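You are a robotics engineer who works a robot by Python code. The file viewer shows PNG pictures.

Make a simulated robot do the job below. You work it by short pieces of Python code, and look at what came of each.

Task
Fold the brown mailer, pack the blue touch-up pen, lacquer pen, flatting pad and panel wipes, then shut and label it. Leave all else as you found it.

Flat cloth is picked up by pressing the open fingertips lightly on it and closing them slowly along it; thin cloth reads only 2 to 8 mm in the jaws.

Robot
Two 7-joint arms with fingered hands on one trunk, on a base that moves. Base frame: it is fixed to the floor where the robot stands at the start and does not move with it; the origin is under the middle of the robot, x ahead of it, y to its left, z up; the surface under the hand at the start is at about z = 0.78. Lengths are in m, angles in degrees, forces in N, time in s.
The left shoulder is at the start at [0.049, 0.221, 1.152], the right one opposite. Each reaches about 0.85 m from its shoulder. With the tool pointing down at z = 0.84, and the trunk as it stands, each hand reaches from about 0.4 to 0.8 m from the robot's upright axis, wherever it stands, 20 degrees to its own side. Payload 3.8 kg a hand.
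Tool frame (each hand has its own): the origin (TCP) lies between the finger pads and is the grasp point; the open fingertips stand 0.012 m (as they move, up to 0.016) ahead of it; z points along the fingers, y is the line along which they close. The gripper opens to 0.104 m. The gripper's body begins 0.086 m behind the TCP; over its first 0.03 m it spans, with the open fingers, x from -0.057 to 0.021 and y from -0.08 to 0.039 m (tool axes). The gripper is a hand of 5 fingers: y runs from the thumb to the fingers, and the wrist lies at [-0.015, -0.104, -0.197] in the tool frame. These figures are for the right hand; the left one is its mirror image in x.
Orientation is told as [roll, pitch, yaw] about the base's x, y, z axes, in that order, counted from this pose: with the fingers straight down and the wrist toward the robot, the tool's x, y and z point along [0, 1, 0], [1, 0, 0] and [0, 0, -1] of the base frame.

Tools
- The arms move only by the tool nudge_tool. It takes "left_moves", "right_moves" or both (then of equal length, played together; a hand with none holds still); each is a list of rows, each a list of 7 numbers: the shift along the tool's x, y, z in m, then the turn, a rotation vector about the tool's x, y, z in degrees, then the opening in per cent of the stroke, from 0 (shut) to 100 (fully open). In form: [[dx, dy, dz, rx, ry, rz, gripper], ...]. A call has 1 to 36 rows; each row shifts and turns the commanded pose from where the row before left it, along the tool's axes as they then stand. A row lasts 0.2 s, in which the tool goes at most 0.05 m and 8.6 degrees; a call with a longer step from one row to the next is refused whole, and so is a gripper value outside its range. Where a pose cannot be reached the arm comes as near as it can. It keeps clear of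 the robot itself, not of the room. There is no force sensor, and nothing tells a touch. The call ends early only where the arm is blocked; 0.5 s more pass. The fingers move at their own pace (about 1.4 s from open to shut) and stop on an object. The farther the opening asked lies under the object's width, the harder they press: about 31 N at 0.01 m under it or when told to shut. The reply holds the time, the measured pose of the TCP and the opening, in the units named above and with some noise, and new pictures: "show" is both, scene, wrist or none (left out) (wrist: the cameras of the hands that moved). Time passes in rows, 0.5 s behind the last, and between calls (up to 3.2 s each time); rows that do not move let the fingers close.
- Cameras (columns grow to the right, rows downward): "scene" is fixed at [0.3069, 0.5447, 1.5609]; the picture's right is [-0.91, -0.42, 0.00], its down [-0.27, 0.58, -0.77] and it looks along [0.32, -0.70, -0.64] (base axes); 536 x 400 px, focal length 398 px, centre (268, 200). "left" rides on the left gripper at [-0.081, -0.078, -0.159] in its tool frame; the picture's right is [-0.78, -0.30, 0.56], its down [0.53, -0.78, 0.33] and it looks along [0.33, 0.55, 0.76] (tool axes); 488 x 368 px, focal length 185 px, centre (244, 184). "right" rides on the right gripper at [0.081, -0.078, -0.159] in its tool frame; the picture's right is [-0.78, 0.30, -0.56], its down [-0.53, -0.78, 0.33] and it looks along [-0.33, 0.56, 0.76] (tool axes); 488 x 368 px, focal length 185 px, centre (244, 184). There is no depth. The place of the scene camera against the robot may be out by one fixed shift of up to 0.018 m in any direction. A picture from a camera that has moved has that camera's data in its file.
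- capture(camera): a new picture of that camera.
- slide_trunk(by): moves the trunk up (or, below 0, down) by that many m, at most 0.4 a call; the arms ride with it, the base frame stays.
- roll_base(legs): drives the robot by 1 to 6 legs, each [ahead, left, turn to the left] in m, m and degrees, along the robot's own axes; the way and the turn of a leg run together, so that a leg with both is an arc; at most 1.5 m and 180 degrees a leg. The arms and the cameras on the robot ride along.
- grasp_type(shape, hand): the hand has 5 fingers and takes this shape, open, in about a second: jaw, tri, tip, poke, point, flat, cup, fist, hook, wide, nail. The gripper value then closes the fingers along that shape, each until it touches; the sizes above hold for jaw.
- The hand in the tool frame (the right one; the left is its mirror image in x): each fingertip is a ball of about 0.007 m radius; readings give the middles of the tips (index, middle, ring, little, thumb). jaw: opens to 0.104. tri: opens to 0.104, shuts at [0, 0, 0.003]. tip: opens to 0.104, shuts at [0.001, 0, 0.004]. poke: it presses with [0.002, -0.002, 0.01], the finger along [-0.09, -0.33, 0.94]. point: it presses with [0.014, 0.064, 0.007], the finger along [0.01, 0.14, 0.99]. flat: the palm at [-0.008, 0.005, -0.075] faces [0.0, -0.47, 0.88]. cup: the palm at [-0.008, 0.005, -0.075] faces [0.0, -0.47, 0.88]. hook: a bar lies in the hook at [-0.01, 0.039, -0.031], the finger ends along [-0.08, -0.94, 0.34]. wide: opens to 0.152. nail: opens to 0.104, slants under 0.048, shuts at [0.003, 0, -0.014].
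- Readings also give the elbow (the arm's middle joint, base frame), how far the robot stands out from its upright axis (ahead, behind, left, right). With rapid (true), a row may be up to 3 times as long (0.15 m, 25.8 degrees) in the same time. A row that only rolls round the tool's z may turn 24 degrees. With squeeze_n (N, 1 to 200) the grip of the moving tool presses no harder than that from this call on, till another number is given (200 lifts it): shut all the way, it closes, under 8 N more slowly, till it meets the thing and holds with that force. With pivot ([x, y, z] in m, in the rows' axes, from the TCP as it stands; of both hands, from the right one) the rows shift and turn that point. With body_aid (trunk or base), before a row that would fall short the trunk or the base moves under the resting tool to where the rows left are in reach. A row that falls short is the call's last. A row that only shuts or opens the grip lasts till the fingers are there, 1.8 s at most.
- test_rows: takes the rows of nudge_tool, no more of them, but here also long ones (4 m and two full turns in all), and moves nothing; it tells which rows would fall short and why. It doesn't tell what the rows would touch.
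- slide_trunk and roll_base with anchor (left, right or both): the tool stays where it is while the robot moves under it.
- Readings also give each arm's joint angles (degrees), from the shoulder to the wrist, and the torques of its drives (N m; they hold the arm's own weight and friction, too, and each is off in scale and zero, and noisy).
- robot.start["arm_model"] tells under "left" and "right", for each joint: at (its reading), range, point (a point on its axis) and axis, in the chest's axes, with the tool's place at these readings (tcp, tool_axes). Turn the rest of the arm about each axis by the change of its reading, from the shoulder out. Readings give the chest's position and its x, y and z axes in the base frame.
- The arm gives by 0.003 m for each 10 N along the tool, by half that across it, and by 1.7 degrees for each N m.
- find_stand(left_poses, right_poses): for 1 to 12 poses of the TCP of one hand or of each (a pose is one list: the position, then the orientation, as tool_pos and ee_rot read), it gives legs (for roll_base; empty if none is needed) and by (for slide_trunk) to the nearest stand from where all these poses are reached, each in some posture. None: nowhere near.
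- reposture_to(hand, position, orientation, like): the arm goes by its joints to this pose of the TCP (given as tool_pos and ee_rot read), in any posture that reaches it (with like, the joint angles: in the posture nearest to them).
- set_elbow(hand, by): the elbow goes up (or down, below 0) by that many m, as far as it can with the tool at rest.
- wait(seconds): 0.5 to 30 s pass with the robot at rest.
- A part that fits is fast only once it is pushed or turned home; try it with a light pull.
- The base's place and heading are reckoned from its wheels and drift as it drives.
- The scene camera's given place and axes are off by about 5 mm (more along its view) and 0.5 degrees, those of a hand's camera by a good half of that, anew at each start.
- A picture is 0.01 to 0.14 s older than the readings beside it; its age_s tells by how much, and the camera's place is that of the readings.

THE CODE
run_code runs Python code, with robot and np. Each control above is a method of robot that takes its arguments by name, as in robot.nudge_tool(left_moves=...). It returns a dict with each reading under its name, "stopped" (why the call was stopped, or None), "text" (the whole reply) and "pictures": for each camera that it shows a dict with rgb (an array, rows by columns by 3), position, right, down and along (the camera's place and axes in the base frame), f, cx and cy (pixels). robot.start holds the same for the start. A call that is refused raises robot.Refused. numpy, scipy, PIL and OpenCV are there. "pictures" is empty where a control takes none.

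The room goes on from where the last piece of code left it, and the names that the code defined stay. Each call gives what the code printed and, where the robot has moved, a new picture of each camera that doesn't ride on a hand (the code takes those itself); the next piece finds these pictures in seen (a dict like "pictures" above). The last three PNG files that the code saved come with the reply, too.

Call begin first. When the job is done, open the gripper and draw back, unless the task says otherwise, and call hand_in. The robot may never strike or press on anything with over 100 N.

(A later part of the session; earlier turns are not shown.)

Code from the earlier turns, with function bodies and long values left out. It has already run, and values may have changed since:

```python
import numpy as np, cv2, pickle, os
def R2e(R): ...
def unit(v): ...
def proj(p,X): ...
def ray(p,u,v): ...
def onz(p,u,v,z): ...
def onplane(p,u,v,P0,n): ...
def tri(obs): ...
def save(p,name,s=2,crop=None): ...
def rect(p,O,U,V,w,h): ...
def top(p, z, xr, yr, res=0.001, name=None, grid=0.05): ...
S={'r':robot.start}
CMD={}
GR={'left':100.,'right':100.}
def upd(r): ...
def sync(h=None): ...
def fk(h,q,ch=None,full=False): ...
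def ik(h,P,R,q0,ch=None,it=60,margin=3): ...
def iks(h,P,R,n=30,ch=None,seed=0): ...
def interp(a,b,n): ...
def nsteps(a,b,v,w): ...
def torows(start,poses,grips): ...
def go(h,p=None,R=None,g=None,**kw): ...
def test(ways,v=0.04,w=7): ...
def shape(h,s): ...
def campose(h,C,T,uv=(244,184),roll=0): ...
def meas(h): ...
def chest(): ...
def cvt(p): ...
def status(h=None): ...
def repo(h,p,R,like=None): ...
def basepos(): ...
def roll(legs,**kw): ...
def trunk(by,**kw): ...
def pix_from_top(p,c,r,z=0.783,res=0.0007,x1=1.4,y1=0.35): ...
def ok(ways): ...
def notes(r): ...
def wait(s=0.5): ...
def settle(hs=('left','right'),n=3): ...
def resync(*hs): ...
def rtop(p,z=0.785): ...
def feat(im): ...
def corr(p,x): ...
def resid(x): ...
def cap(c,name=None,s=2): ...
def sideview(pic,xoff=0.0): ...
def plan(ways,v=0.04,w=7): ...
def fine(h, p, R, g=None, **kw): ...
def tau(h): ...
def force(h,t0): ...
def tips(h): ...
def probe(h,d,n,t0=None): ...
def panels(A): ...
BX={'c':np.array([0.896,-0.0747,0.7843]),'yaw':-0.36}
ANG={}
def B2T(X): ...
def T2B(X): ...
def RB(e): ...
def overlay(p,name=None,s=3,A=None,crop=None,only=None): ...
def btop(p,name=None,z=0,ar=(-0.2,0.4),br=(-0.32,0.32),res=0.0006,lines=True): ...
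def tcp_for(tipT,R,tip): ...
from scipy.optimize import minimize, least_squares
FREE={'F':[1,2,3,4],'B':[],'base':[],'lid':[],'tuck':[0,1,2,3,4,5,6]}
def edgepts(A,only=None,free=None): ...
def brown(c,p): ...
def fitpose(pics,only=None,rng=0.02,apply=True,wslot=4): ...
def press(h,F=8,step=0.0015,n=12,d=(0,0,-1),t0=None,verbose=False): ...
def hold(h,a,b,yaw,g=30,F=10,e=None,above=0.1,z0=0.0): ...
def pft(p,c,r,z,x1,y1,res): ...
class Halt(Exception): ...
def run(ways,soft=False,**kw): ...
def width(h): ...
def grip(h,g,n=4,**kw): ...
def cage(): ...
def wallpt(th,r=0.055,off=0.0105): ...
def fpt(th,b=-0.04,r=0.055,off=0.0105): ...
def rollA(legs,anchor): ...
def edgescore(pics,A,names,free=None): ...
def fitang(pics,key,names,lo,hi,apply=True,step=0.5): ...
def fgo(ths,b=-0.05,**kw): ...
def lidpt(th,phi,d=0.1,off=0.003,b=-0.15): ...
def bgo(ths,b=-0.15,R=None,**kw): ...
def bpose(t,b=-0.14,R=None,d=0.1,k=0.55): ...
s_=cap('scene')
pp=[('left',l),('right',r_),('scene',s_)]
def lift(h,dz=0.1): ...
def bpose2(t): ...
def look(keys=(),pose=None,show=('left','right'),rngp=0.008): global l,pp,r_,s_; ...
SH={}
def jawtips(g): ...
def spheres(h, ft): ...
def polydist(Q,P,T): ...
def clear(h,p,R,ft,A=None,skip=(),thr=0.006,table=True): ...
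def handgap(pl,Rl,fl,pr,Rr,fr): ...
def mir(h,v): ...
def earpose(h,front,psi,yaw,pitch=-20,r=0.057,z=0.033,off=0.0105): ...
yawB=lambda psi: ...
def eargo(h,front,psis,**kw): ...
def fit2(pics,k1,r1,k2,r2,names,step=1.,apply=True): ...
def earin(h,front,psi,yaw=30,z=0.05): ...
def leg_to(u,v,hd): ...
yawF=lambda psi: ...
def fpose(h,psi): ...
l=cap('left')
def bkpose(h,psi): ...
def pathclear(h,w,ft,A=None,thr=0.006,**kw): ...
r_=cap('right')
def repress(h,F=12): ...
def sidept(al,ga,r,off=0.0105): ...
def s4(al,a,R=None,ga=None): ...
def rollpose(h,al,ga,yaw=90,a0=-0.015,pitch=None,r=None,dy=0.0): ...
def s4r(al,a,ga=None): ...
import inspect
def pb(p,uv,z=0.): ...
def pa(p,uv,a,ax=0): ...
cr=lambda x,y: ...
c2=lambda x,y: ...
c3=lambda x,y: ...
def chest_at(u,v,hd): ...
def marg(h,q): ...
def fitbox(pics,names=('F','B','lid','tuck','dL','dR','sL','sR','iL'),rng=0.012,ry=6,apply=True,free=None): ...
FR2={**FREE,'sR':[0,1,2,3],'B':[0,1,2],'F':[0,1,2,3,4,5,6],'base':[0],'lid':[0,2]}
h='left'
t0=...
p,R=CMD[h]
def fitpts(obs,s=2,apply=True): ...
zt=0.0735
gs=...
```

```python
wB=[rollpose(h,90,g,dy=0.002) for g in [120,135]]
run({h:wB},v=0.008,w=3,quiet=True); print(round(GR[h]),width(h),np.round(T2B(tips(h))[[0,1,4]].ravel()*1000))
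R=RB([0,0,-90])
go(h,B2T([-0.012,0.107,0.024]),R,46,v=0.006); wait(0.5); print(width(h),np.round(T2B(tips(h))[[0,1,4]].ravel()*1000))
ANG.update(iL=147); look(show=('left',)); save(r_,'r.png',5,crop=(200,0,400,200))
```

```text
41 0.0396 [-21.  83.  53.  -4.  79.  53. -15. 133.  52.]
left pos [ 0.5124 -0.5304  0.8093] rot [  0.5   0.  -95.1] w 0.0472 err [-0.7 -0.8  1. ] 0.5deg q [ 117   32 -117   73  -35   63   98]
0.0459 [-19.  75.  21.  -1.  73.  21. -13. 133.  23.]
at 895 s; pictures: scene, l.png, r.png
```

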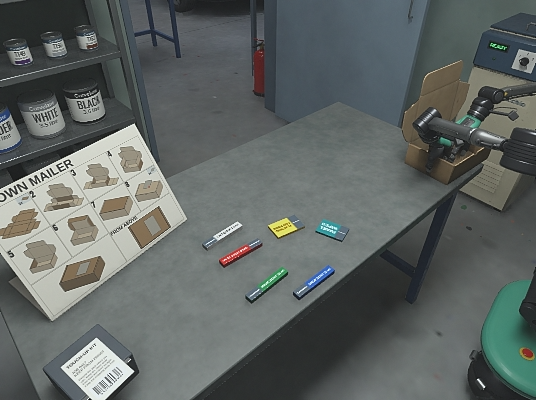

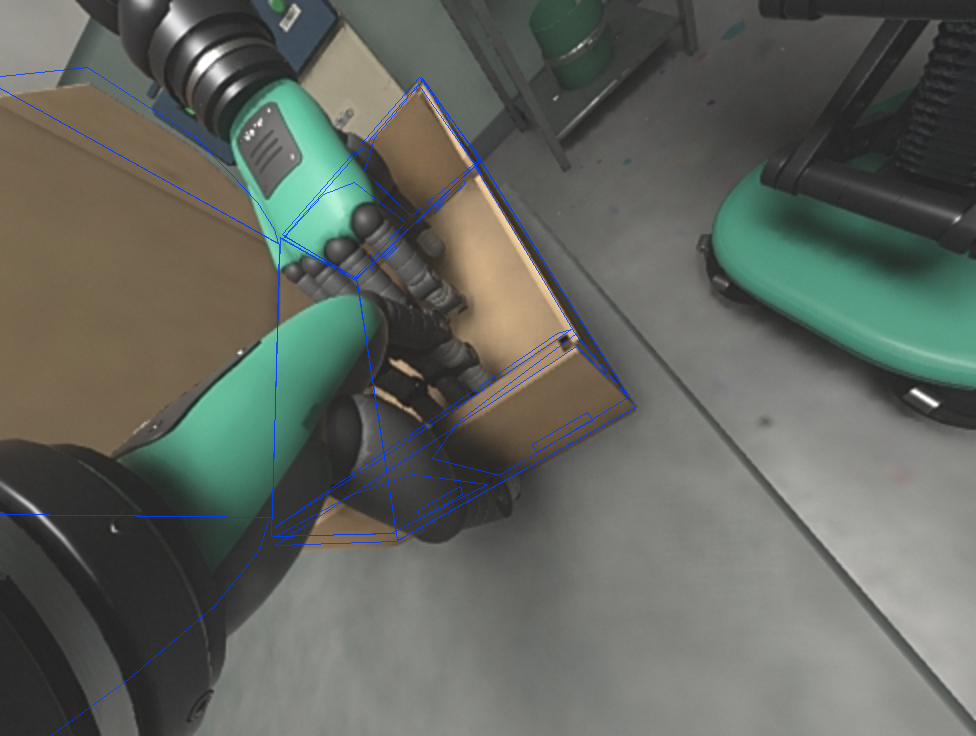

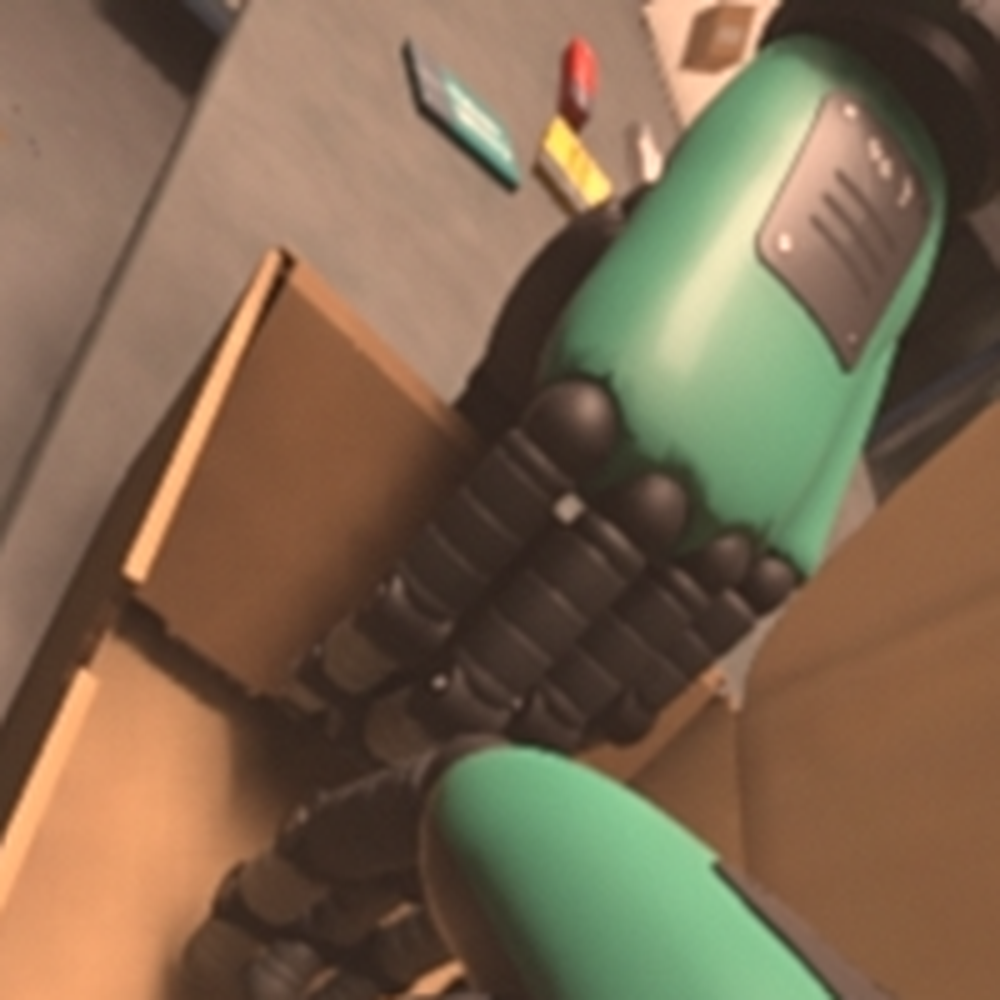

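```python
for g,b,sq in [(35,0.111,20),(22,0.117,20),(10,0.121,30),(0,0.123,30)]:
    go(h,B2T([-0.012,b,0.024]),R,g,v=0.002,quiet=True,squeeze_n=sq); print(g,width(h),np.round(T2B(tips(h))[[0,1,4]].ravel()*1000))
wait(1); print(width(h),np.round(T2B(tips(h))[[0,1,4]].ravel()*1000))
r1=cap('right'); save(r1,'a.png',5,crop=(200,0,400,200))
if width(h)<0.014:
    go(h,None,None,20,quiet=True); wait(1); go(h,None,None,40); wait(1)
ANG.update(iL=180); look(show=('left',)); save(r_,'r.png',5,crop=(200,0,400,200))
```

```text
35 0.0392 [-18.  84.  19.  -2.  82.  19. -13. 134.  20.]
22 0.0251 [-19.  96.  20.  -2.  95.  21. -13. 132.  22.]
10 0.0201 [-20. 102.  21.  -3. 102.  20. -13. 132.  23.]
0 0.0116 [-20. 113.  22.  -2. 112.  21. -13. 131.  23.]
0.0103 [-19. 111.  21.  -4. 111.  20. -14. 130.  23.]
left pos [ 0.5141 -0.5139  0.8101] rot [  0.5   0.1 -95.1] w 0.041 err [-0.4 -0.3  1.8] 0.5deg q [ 117   34 -117   72  -35   65   96]
at 905 s; pictures: scene, a.png, l.png, r.png
```

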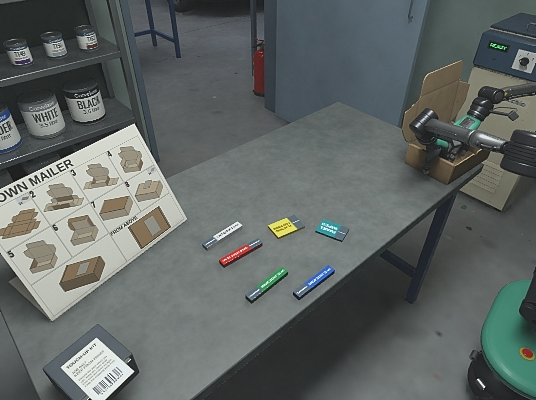

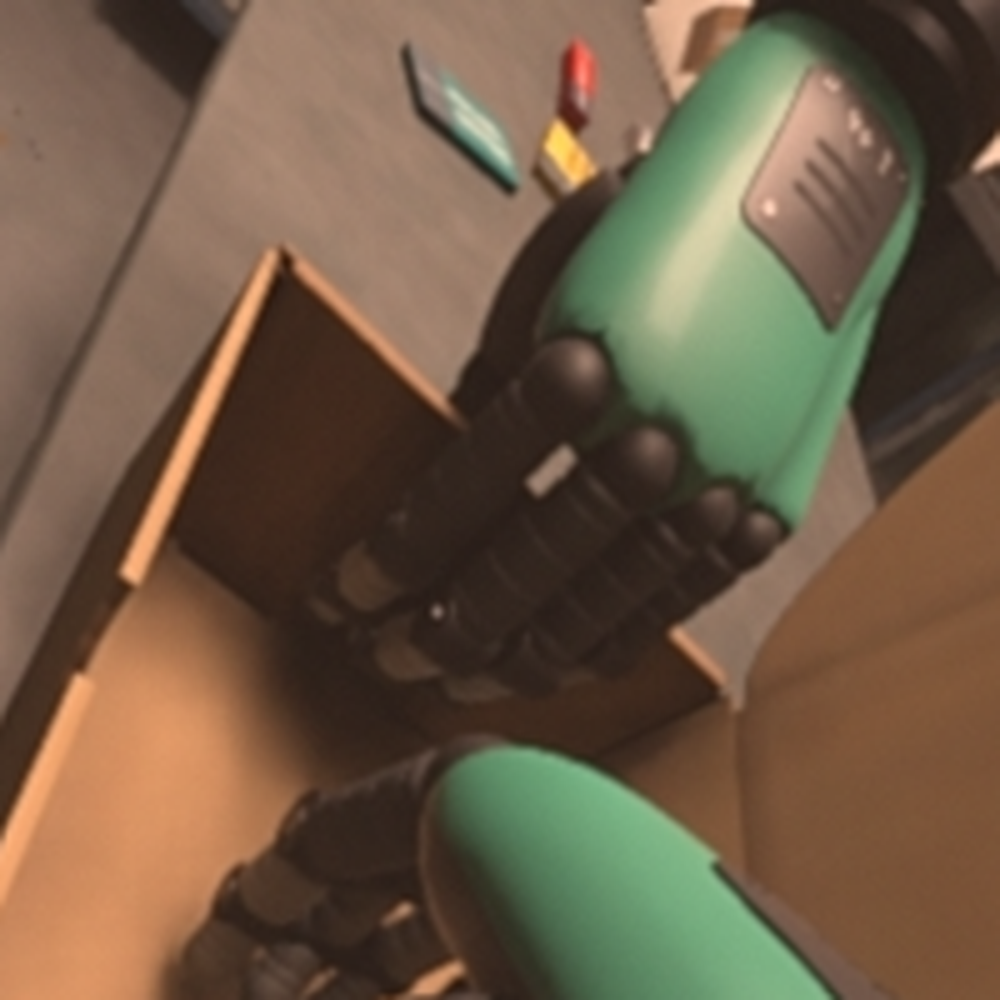

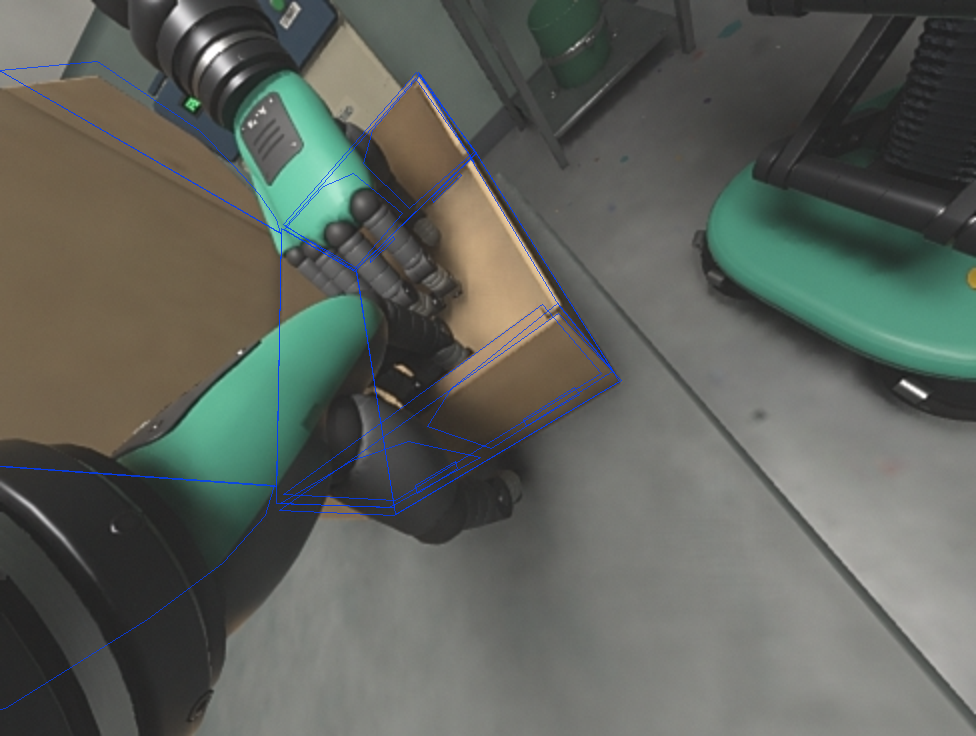

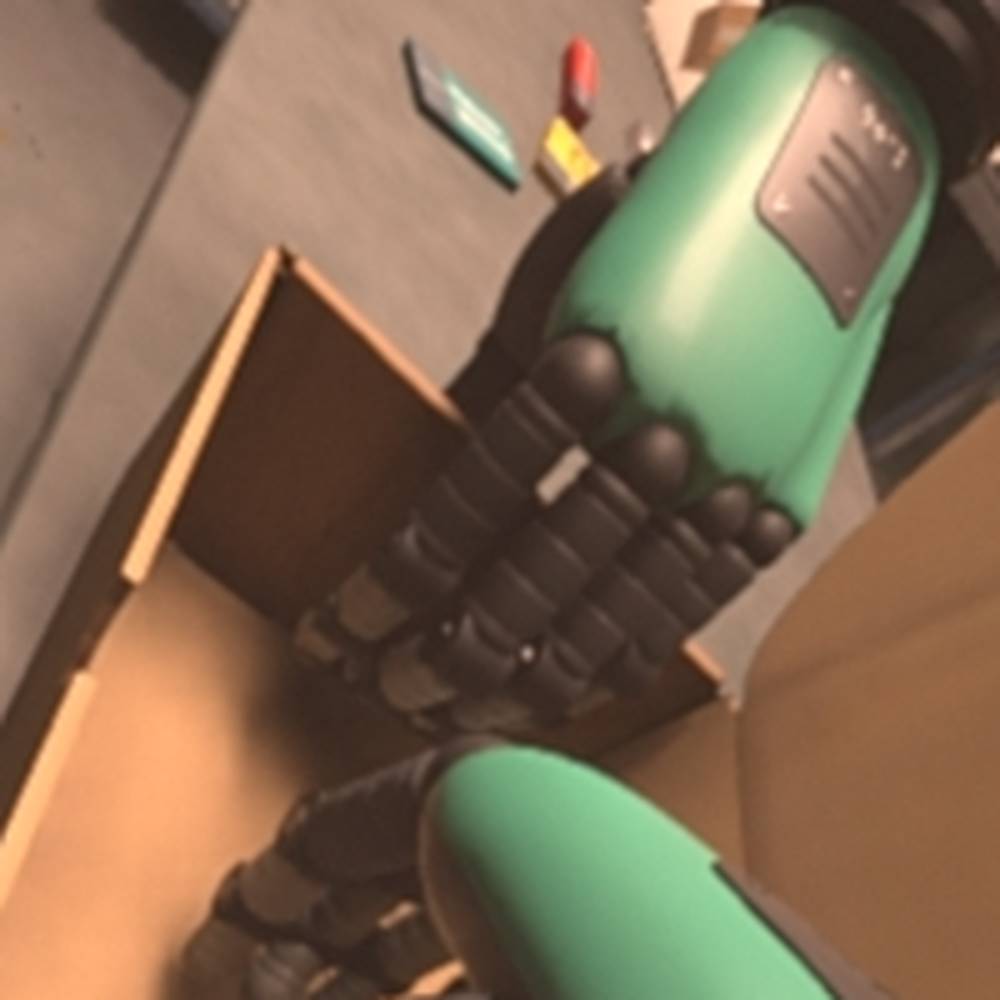

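```python
go('left',B2T([-0.012,0.1225,0.04]),RB([0,0,-97]),35,v=0.006,quiet=True)
grip('left',0,squeeze_n=10)
lift('right',0.12)
w=[(B2T([-0.07,-0.12,0.15]),RB([0,0,90]),50)]
print(pathclear('right',w,jawtips(50)),ok({'right':w})); run({'right':w})
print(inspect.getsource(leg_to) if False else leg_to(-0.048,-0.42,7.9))
look(show=('right','scene')); status()
```

```text
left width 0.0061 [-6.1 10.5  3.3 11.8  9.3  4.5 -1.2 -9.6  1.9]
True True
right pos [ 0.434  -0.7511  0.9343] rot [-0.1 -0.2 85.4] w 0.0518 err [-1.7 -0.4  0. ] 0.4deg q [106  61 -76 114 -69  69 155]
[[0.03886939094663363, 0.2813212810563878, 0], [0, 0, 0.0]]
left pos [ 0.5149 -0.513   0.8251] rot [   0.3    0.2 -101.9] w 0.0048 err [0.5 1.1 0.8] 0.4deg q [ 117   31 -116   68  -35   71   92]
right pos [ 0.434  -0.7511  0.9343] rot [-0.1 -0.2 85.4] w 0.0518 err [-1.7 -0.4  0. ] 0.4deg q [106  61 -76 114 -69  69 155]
at 912 s; pictures: scene, r.png, s.png
```

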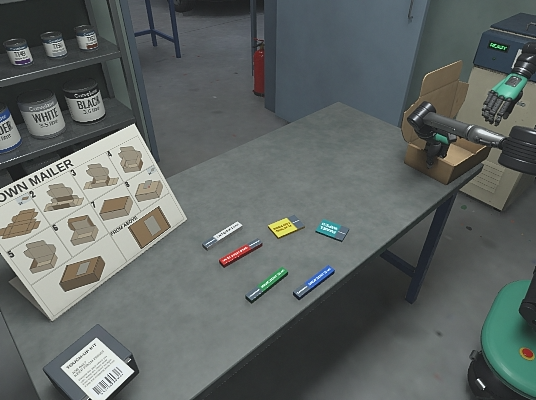

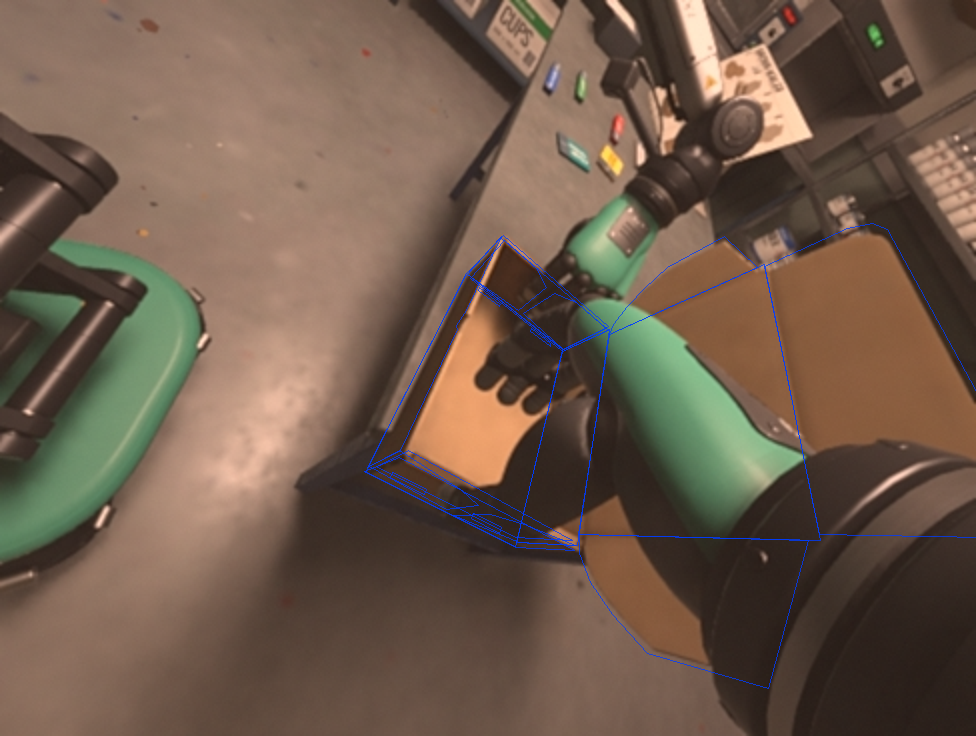

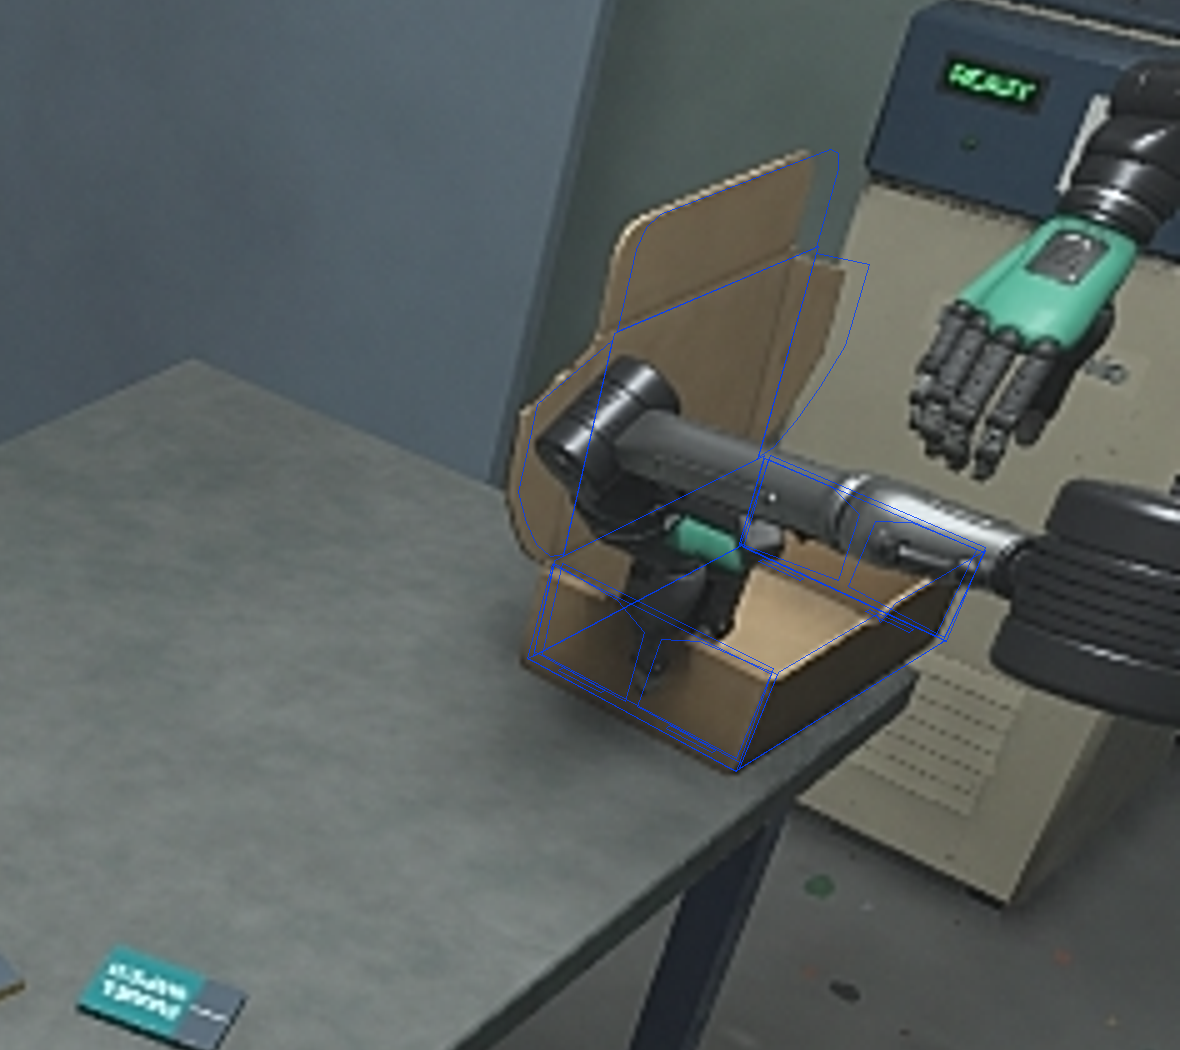

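```python
pl0,Rl0=meas('left')
roll([[0.039,0.281,0]])
pl1,Rl1=meas('left'); print(pl1-pl0,R2e(Rl1))
BX['c'][:2]+=(pl1-pl0)[:2]
look(show=('right','left')); status()
```

```text
base [-0.0498 -0.4213  8.2   ] stopped None
[-0.0009  0.283  -0.0004] [   0.4    0.1 -101.8]
left pos [ 0.514  -0.23    0.8247] rot [   0.4    0.1 -101.8] w 0.0043 err [0. 0. 0.] 0.0deg q [ 117   31 -116   68  -35   71   92]
right pos [ 0.4342 -0.4673  0.9343] rot [ 0.  -0.1 85.5] w 0.0518 err [0. 0. 0.] 0.0deg q [106  61 -76 114 -69  69 155]
at 915 s; pictures: scene, r.png, l.png
```

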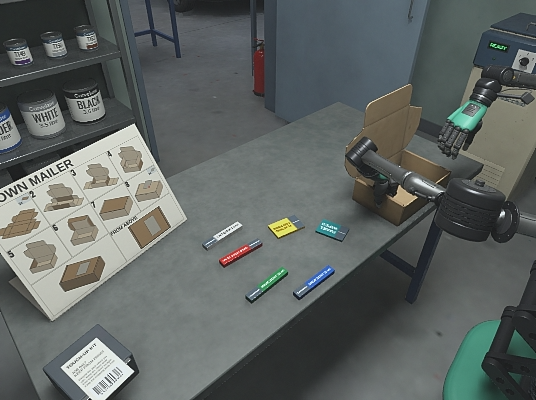

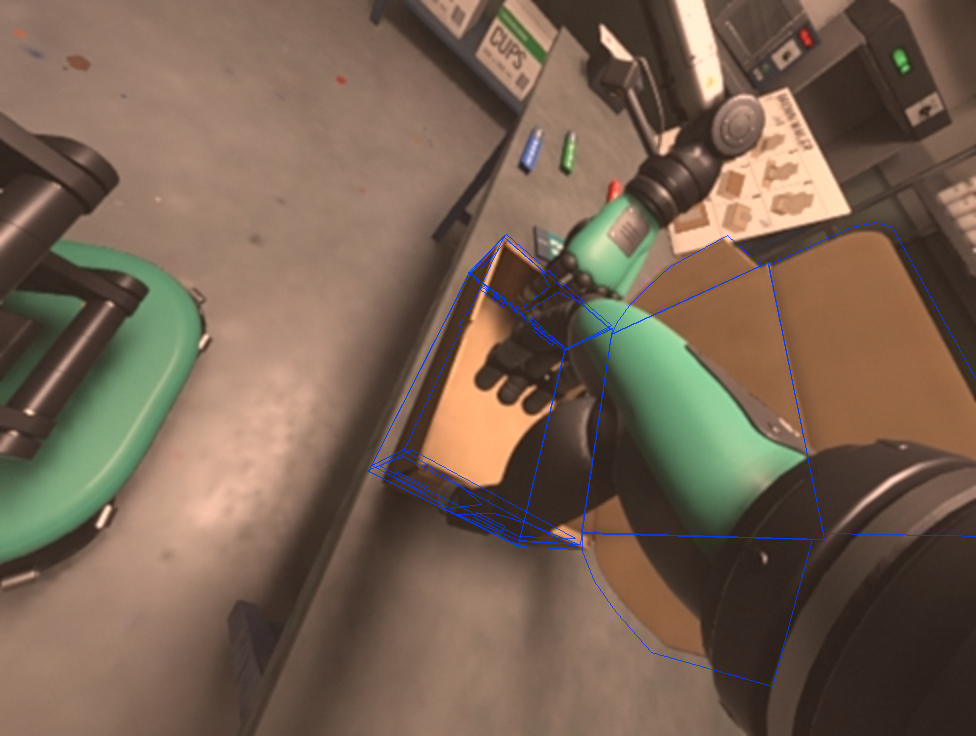

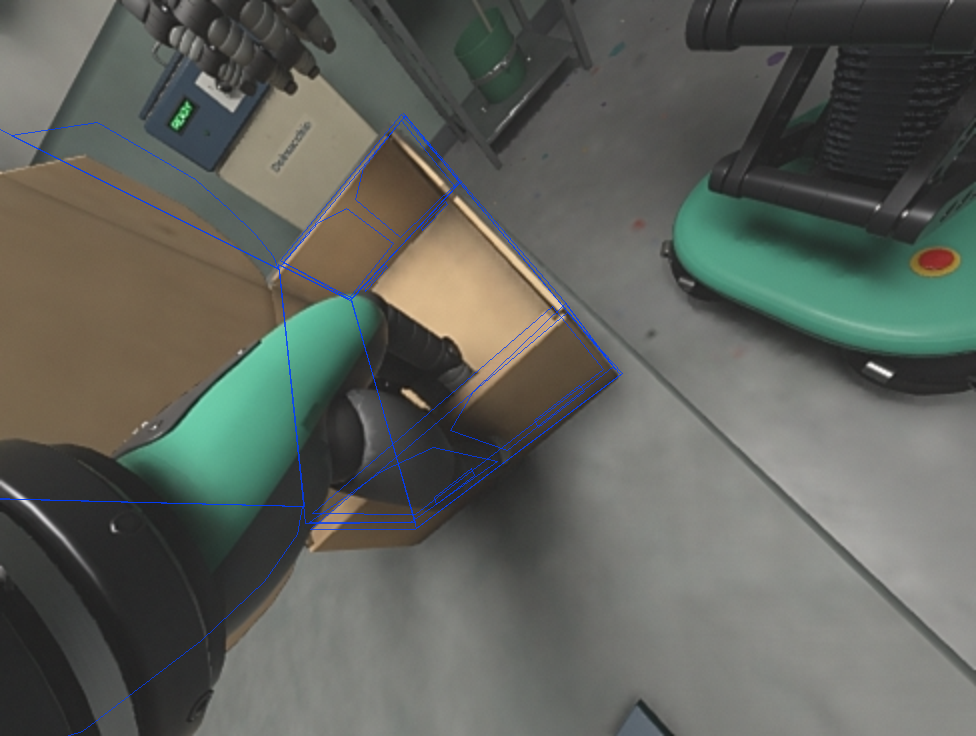

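```python
go('left',None,None,40,quiet=True); wait(0.8)
go('left',CMD['left'][0]+[0,0,0.075],quiet=True)
go('left',CMD['left'][0]+[-0.06,0.04,0.02],RB([0,0,-80]),60)
look(show=())
BX['yaw']=-2.3; BX['c'][0]+=0.006; ANG.update(F=90,B=88,lid=-1,eFL=90,eFR=90,eBL=90,eBR=90)
FR3={**FREE,'sR':[0,1,2,3],'sL':[0,1,2,3],'B':[0,1,2],'F':[0,1,2,3,4,5,6],'base':[0],'lid':[0,2]}
fitbox(pp,names=('F','B','sR','sL'),rng=0.008,ry=2,free=FR3)
fitang(pp,'lid',['tuck','dL','dR'],-8,6)
overlay(l,'l.png',2); overlay(r_,'r.png',2); overlay(s_,'s.png',5,crop=(200,70,470,310))
```

```text
left pos [ 0.4541 -0.1919  0.9218] rot [ -0.   -0.1 -84.7] w 0.063 err [ 0.1 -1.9  2.1] 0.3deg q [ 135   51 -118   93  -39   66  116]
[(np.float64(1.27), array([1.4, 1.4, 0.3])), (np.float64(1.27), array([1.3, 1.4, 0.2])), (np.float64(1.27), array([1.7, 1.2, 0.4])), (np.float64(1.26), array([1.5, 3.5, 0.7]))]
{'c': array([ 0.5223, -0.3528,  0.7843]), 'yaw': np.float64(-2.034010146463142)}
lid [(-3.5, 1.18), (-5.5, 1.12), (2.5, 0.75)]
at 920 s; pictures: scene, l.png, r.png, s.png
```

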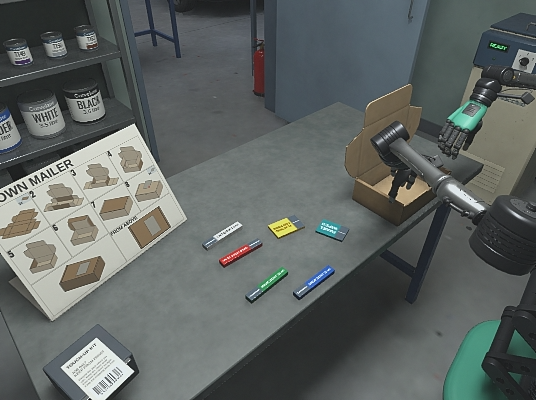

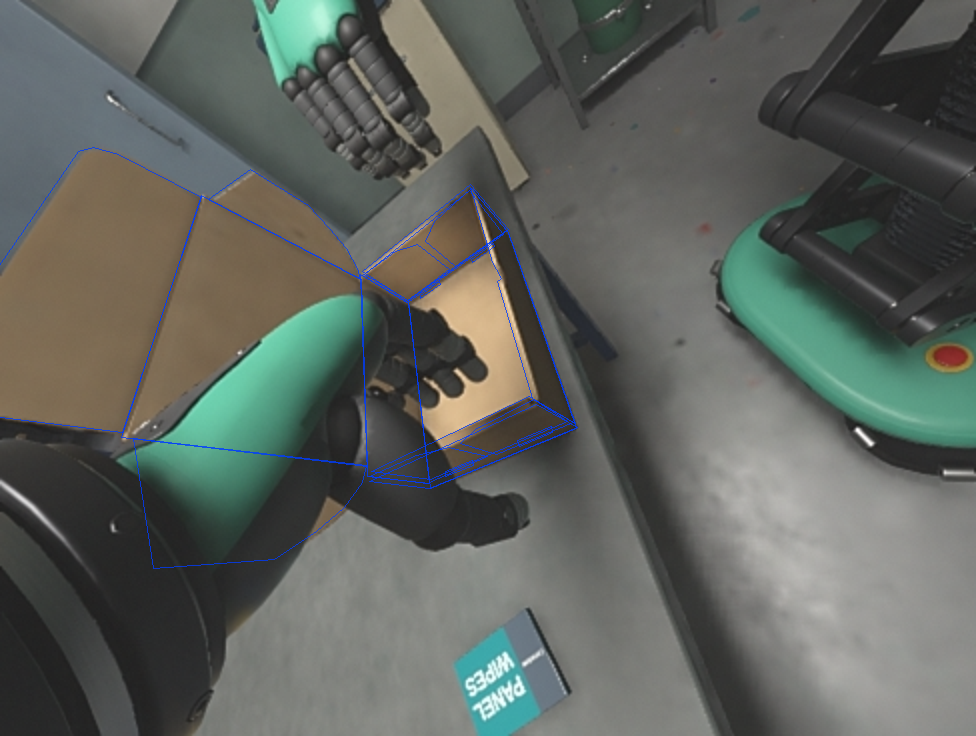

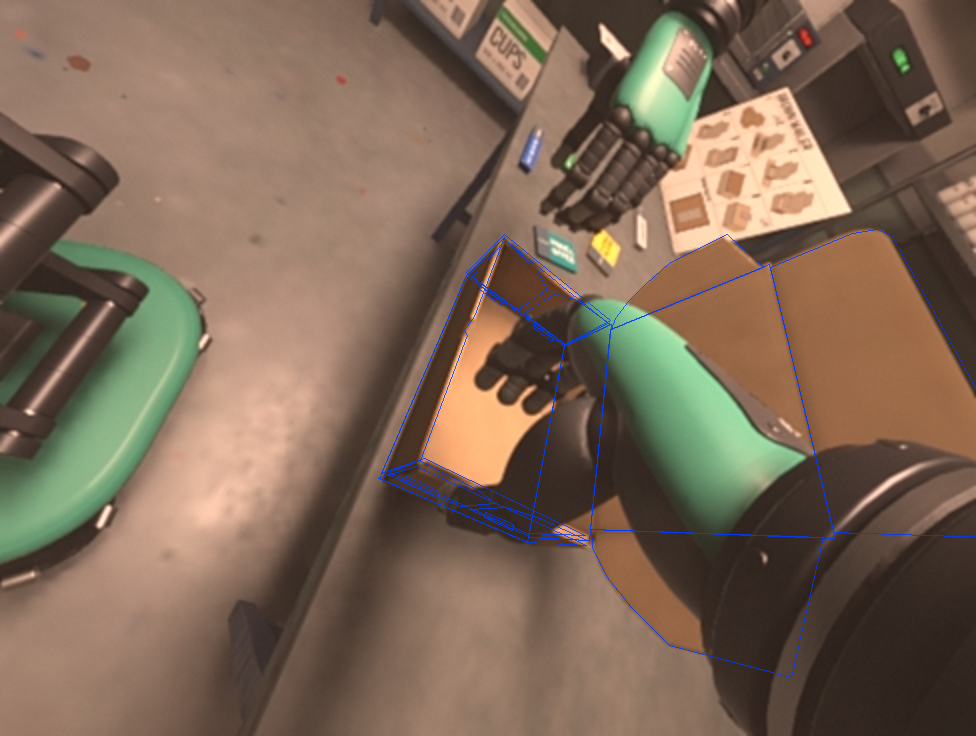

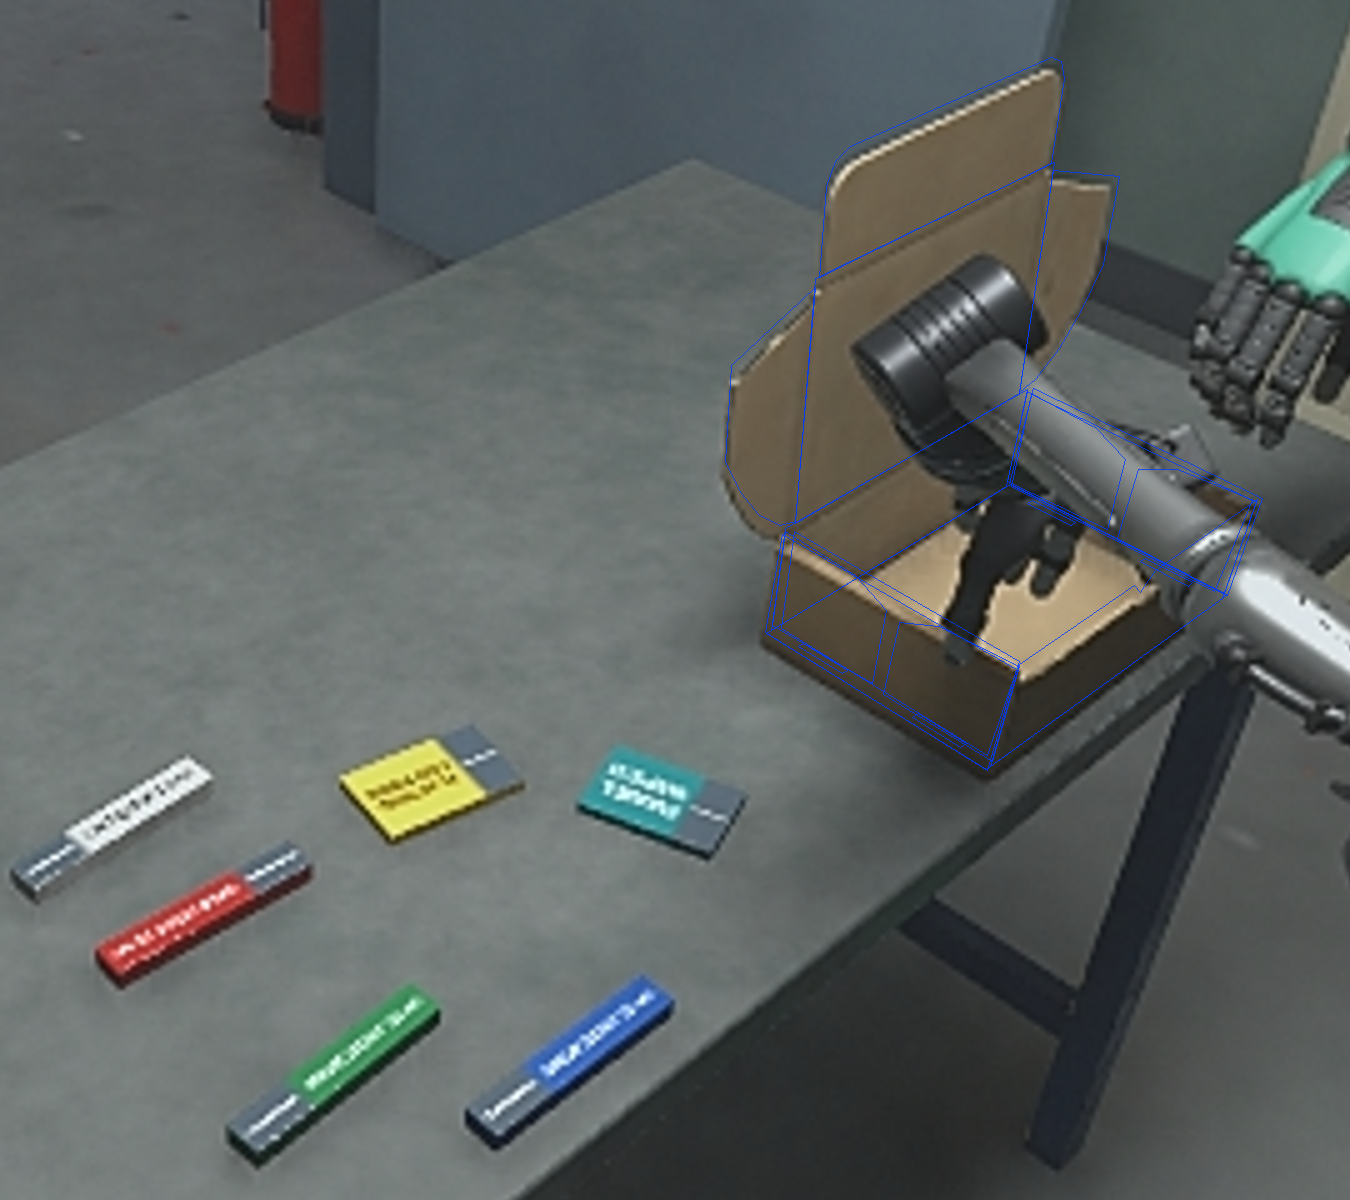

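```python
roll(leg_to(-0.045,-0.335,-2))
look(show=())
fitbox(pp,names=('F','B','sR','sL'),rng=0.008,ry=2,free=FR3)
fitang(pp,'lid',['tuck','dL','dR'],-8,6); fitang(pp,'dL',['dL'],-8,15); fitang(pp,'dR',['dR'],-8,15)
def lidframe(A=None):
    A=ANG if A is None else A
    th=np.radians(A['B']); lam=np.radians(A['B']+A['lid']-90)
    O=np.array([0.081+0.076*np.cos(th),0,0.076*np.sin(th)])
    return O,np.array([-np.sin(lam),0,np.cos(lam)]),np.array([-np.cos(lam),0,-np.sin(lam)])
def flappose(h,de,tilt=0,r=0.052,s=0.066,pitch=-28,yaw=90,off=0.0095):
    sg=1 if h=='left' else -1; O,es,n=lidframe({**ANG,'lid':LID0+tilt}); eb=np.array([0,sg,0.]); d=np.radians(de)
    X=O+s*es+0.113*eb+r*(np.cos(d)*eb+np.sin(d)*n)+off*(np.sin(d)*eb-np.cos(d)*n)
    R=RB([0,pitch,-sg*yaw]); return tcp_for(B2T(X),R,mir(h,SH[('point',100)][0])),R
LID0=ANG['lid']
q=np.array(S['r']['left_joint angles'])
for de,tl in [(-15,0),(0,0),(15,8),(30,12),(50,10),(70,5),(90,0),(110,-5),(128,-9)]:
    p,R=flappose('left',de,tl); q,e=ik('left',p,R,q)
    print(de,np.round(T2B(p),3),np.round(q),round(e*1000),clear('left',p,R,SH[('point',100)],{**ANG,'dL':max(de,0),'lid':LID0+tl},thr=0.005))
overlay(l,'l.png',2); overlay(r_,'r.png',2)
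```

```text
base [-0.0447 -0.3312 -2.2   ] stopped None
[(np.float64(1.23), array([1.3, 0.6, 0.2])), (np.float64(1.23), array([1.3, 0.6, 0.2])), (np.float64(1.23), array([1.5, 0.6, 0.3])), (np.float64(1.22), array([1.6, 1.3, 0.7]))]
{'c': array([ 0.5236, -0.3522,  0.7843]), 'yaw': np.float64(-1.7948961038175673)}
lid [(-3.5, 1.17), (2.0, 0.8)]
dL [(-0.5, 1.35), (2.0, 1.33), (5.5, 1.2)]
dR [(5.5, 1.33), (-6.5, 0.73)]
-15 [0.127 0.216 0.11 ] [ 106.   29. -108.   25.   -9.   91.   82.] 25 []
0 [0.114 0.22  0.111] [ 107.   29. -111.   25.   -6.   92.   82.] 15 ['dL-f0:1', 'dL-d0:-1', 'dL-t0:-1']
15 [0.091 0.221 0.112] [ 108.   32. -111.   29.   -7.   91.   82.] 0 ['dL-d0:4', 'dL-t0:-1']
30 [0.073 0.218 0.11 ] [ 111.   40. -112.   44.   -8.   84.   83.] 0 ['dL-t0:-1']
50 [0.06  0.209 0.109] [ 113.   44. -113.   53.   -9.   79.   84.] 0 ['dL-t0:-1']
70 [0.054 0.195 0.113] [ 114.   45. -113.   58.   -9.   76.   85.] 0 ['dL-t0:-1']
90 [0.053 0.178 0.117] [ 115.   45. -113.   60.   -9.   74.   86.] 0 ['dL-t0:-1']
110 [0.059 0.159 0.121] [ 115.   42. -112.   59.   -9.   73.   87.] 0 ['dL-t0:-1']
128 [0.07  0.144 0.122] [ 114.   39. -112.   56.   -8.   73.   88.] 0 ['dL-t0:-1']
at 922 s; pictures: scene, l.png, r.png
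```

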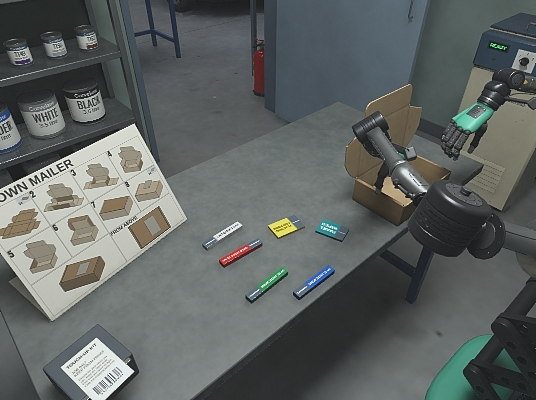

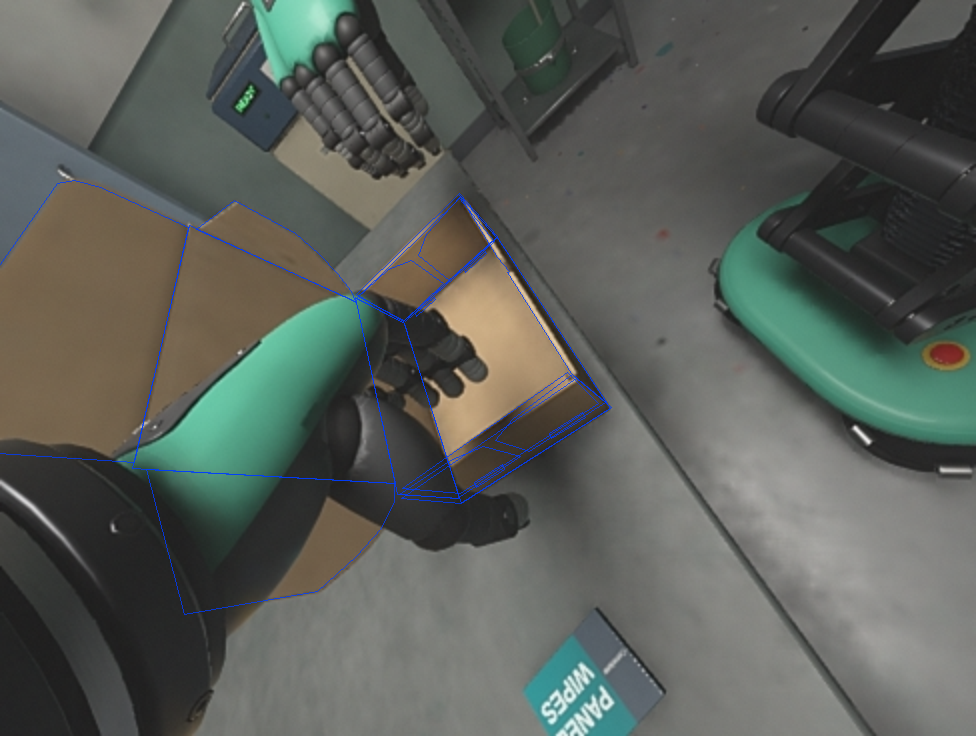

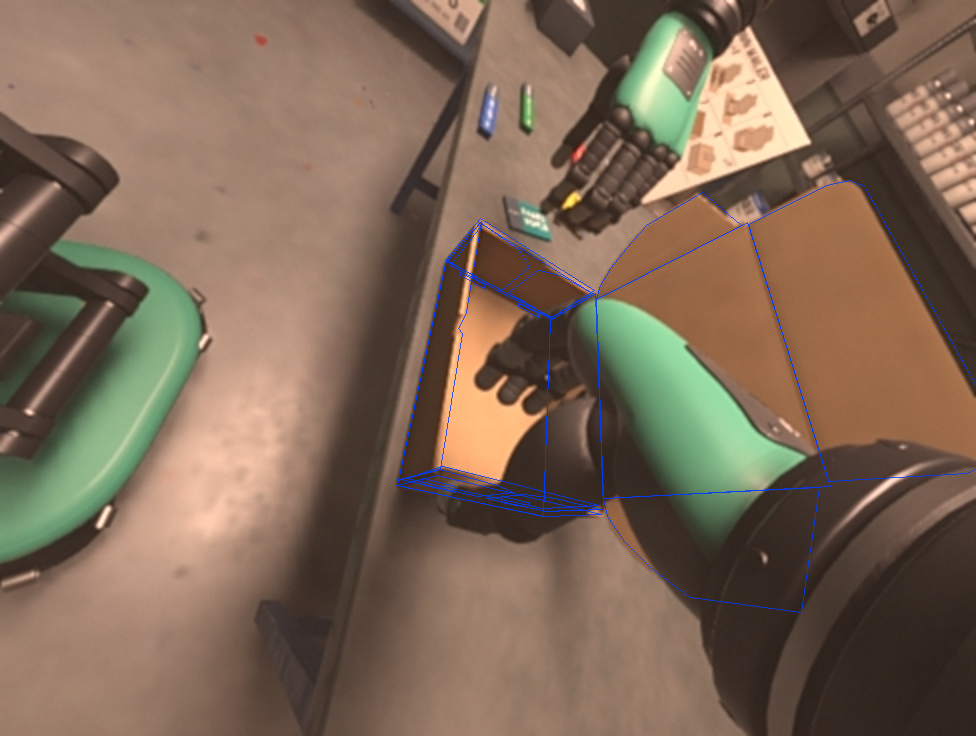

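```python
rollA(leg_to(0.045,-0.335,-2)[:1],'both'); status()
R=RB([0,0,88])
w=[(B2T([-0.018,-0.025,0.125]),R,50),(B2T([-0.018,-0.025,0.025]),R,50)]
print(pathclear('right',w,jawtips(50)),ok({'right':w}))
h='left'
p,R=flappose(h,-15,0)
wl=[(B2T([0.0,0.27,0.15]),R,100),(p+[0,0.05,0.0],R,100),(p,R,100)]
print(pathclear(h,wl[:1],jawtips(100)),pathclear(h,wl,SH[('point',100)]),ok({h:wl}))
```

```text
left moved [0.2 0.2 0.4]
right moved [ 0.6 -0.3  0.1]
base [ 0.0492 -0.3346 -2.2   ] stopped None []
left pos [ 0.4917 -0.1956  0.9209] rot [  0.    0.1 -95.1] w 0.063 err [0. 0. 0.] 0.0deg q [ 143   65 -121  115  -45   64  125]
right pos [ 0.4237 -0.4646  0.9345] rot [ 0.   0.  75.2] w 0.0518 err [0. 0. 0.] 0.0deg q [105  72 -73 134 -68  66 164]
True True
True True True
at 924 s; pictures: scene
```

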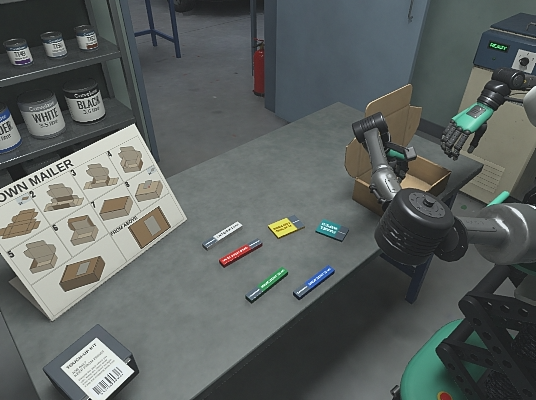

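```python
go(h,*wl[0]); shape(h,'point'); wait(1); sync(h)
hold('right',-0.018,-0.025,88,50,16,above=0.125)
go(h,*wl[1],quiet=True); fine(h,*wl[2])
look(show=('left','right')); status()
```

```text
left pos [ 0.5308 -0.0828  0.9344] rot [  0.2 -28.4 -91.9] w 0.1018 err [-1.3 -0.5  0.1] 0.4deg q [ 130   80 -117   94  -21   76   94]
right at [ 0.5052 -0.3772  0.8063] [ 0.1  0.2 86.3] err [ 0.4 -0.6  0. ] q [ 94  46 -84 111 -81  57 151]
right pressed cmd [ 0.5052 -0.3772  0.7853] meas [ 0.5053 -0.377   0.7954] F [  1.2   1.5 -18.3] steps 8
left at [ 0.6583 -0.1401  0.8941] [  0.  -27.9 -91.7] err [0.6 0.3 0.1] q [ 116   49 -116   60   -8   77   83]
left pos [ 0.6583 -0.1401  0.8941] rot [  0.  -27.9 -91.7] w 0.0961 err [0. 0. 0.] 0.0deg q [ 116   49 -116   60   -8   77   83]
right pos [ 0.5033 -0.3747  0.7945] rot [ 0.  -0.3 86.1] w 0.0517 err [-1.9  2.5  9.2] 0.5deg q [ 92  46 -85 110 -82  55 150]
at 941 s; pictures: scene, l.png, r.png
```

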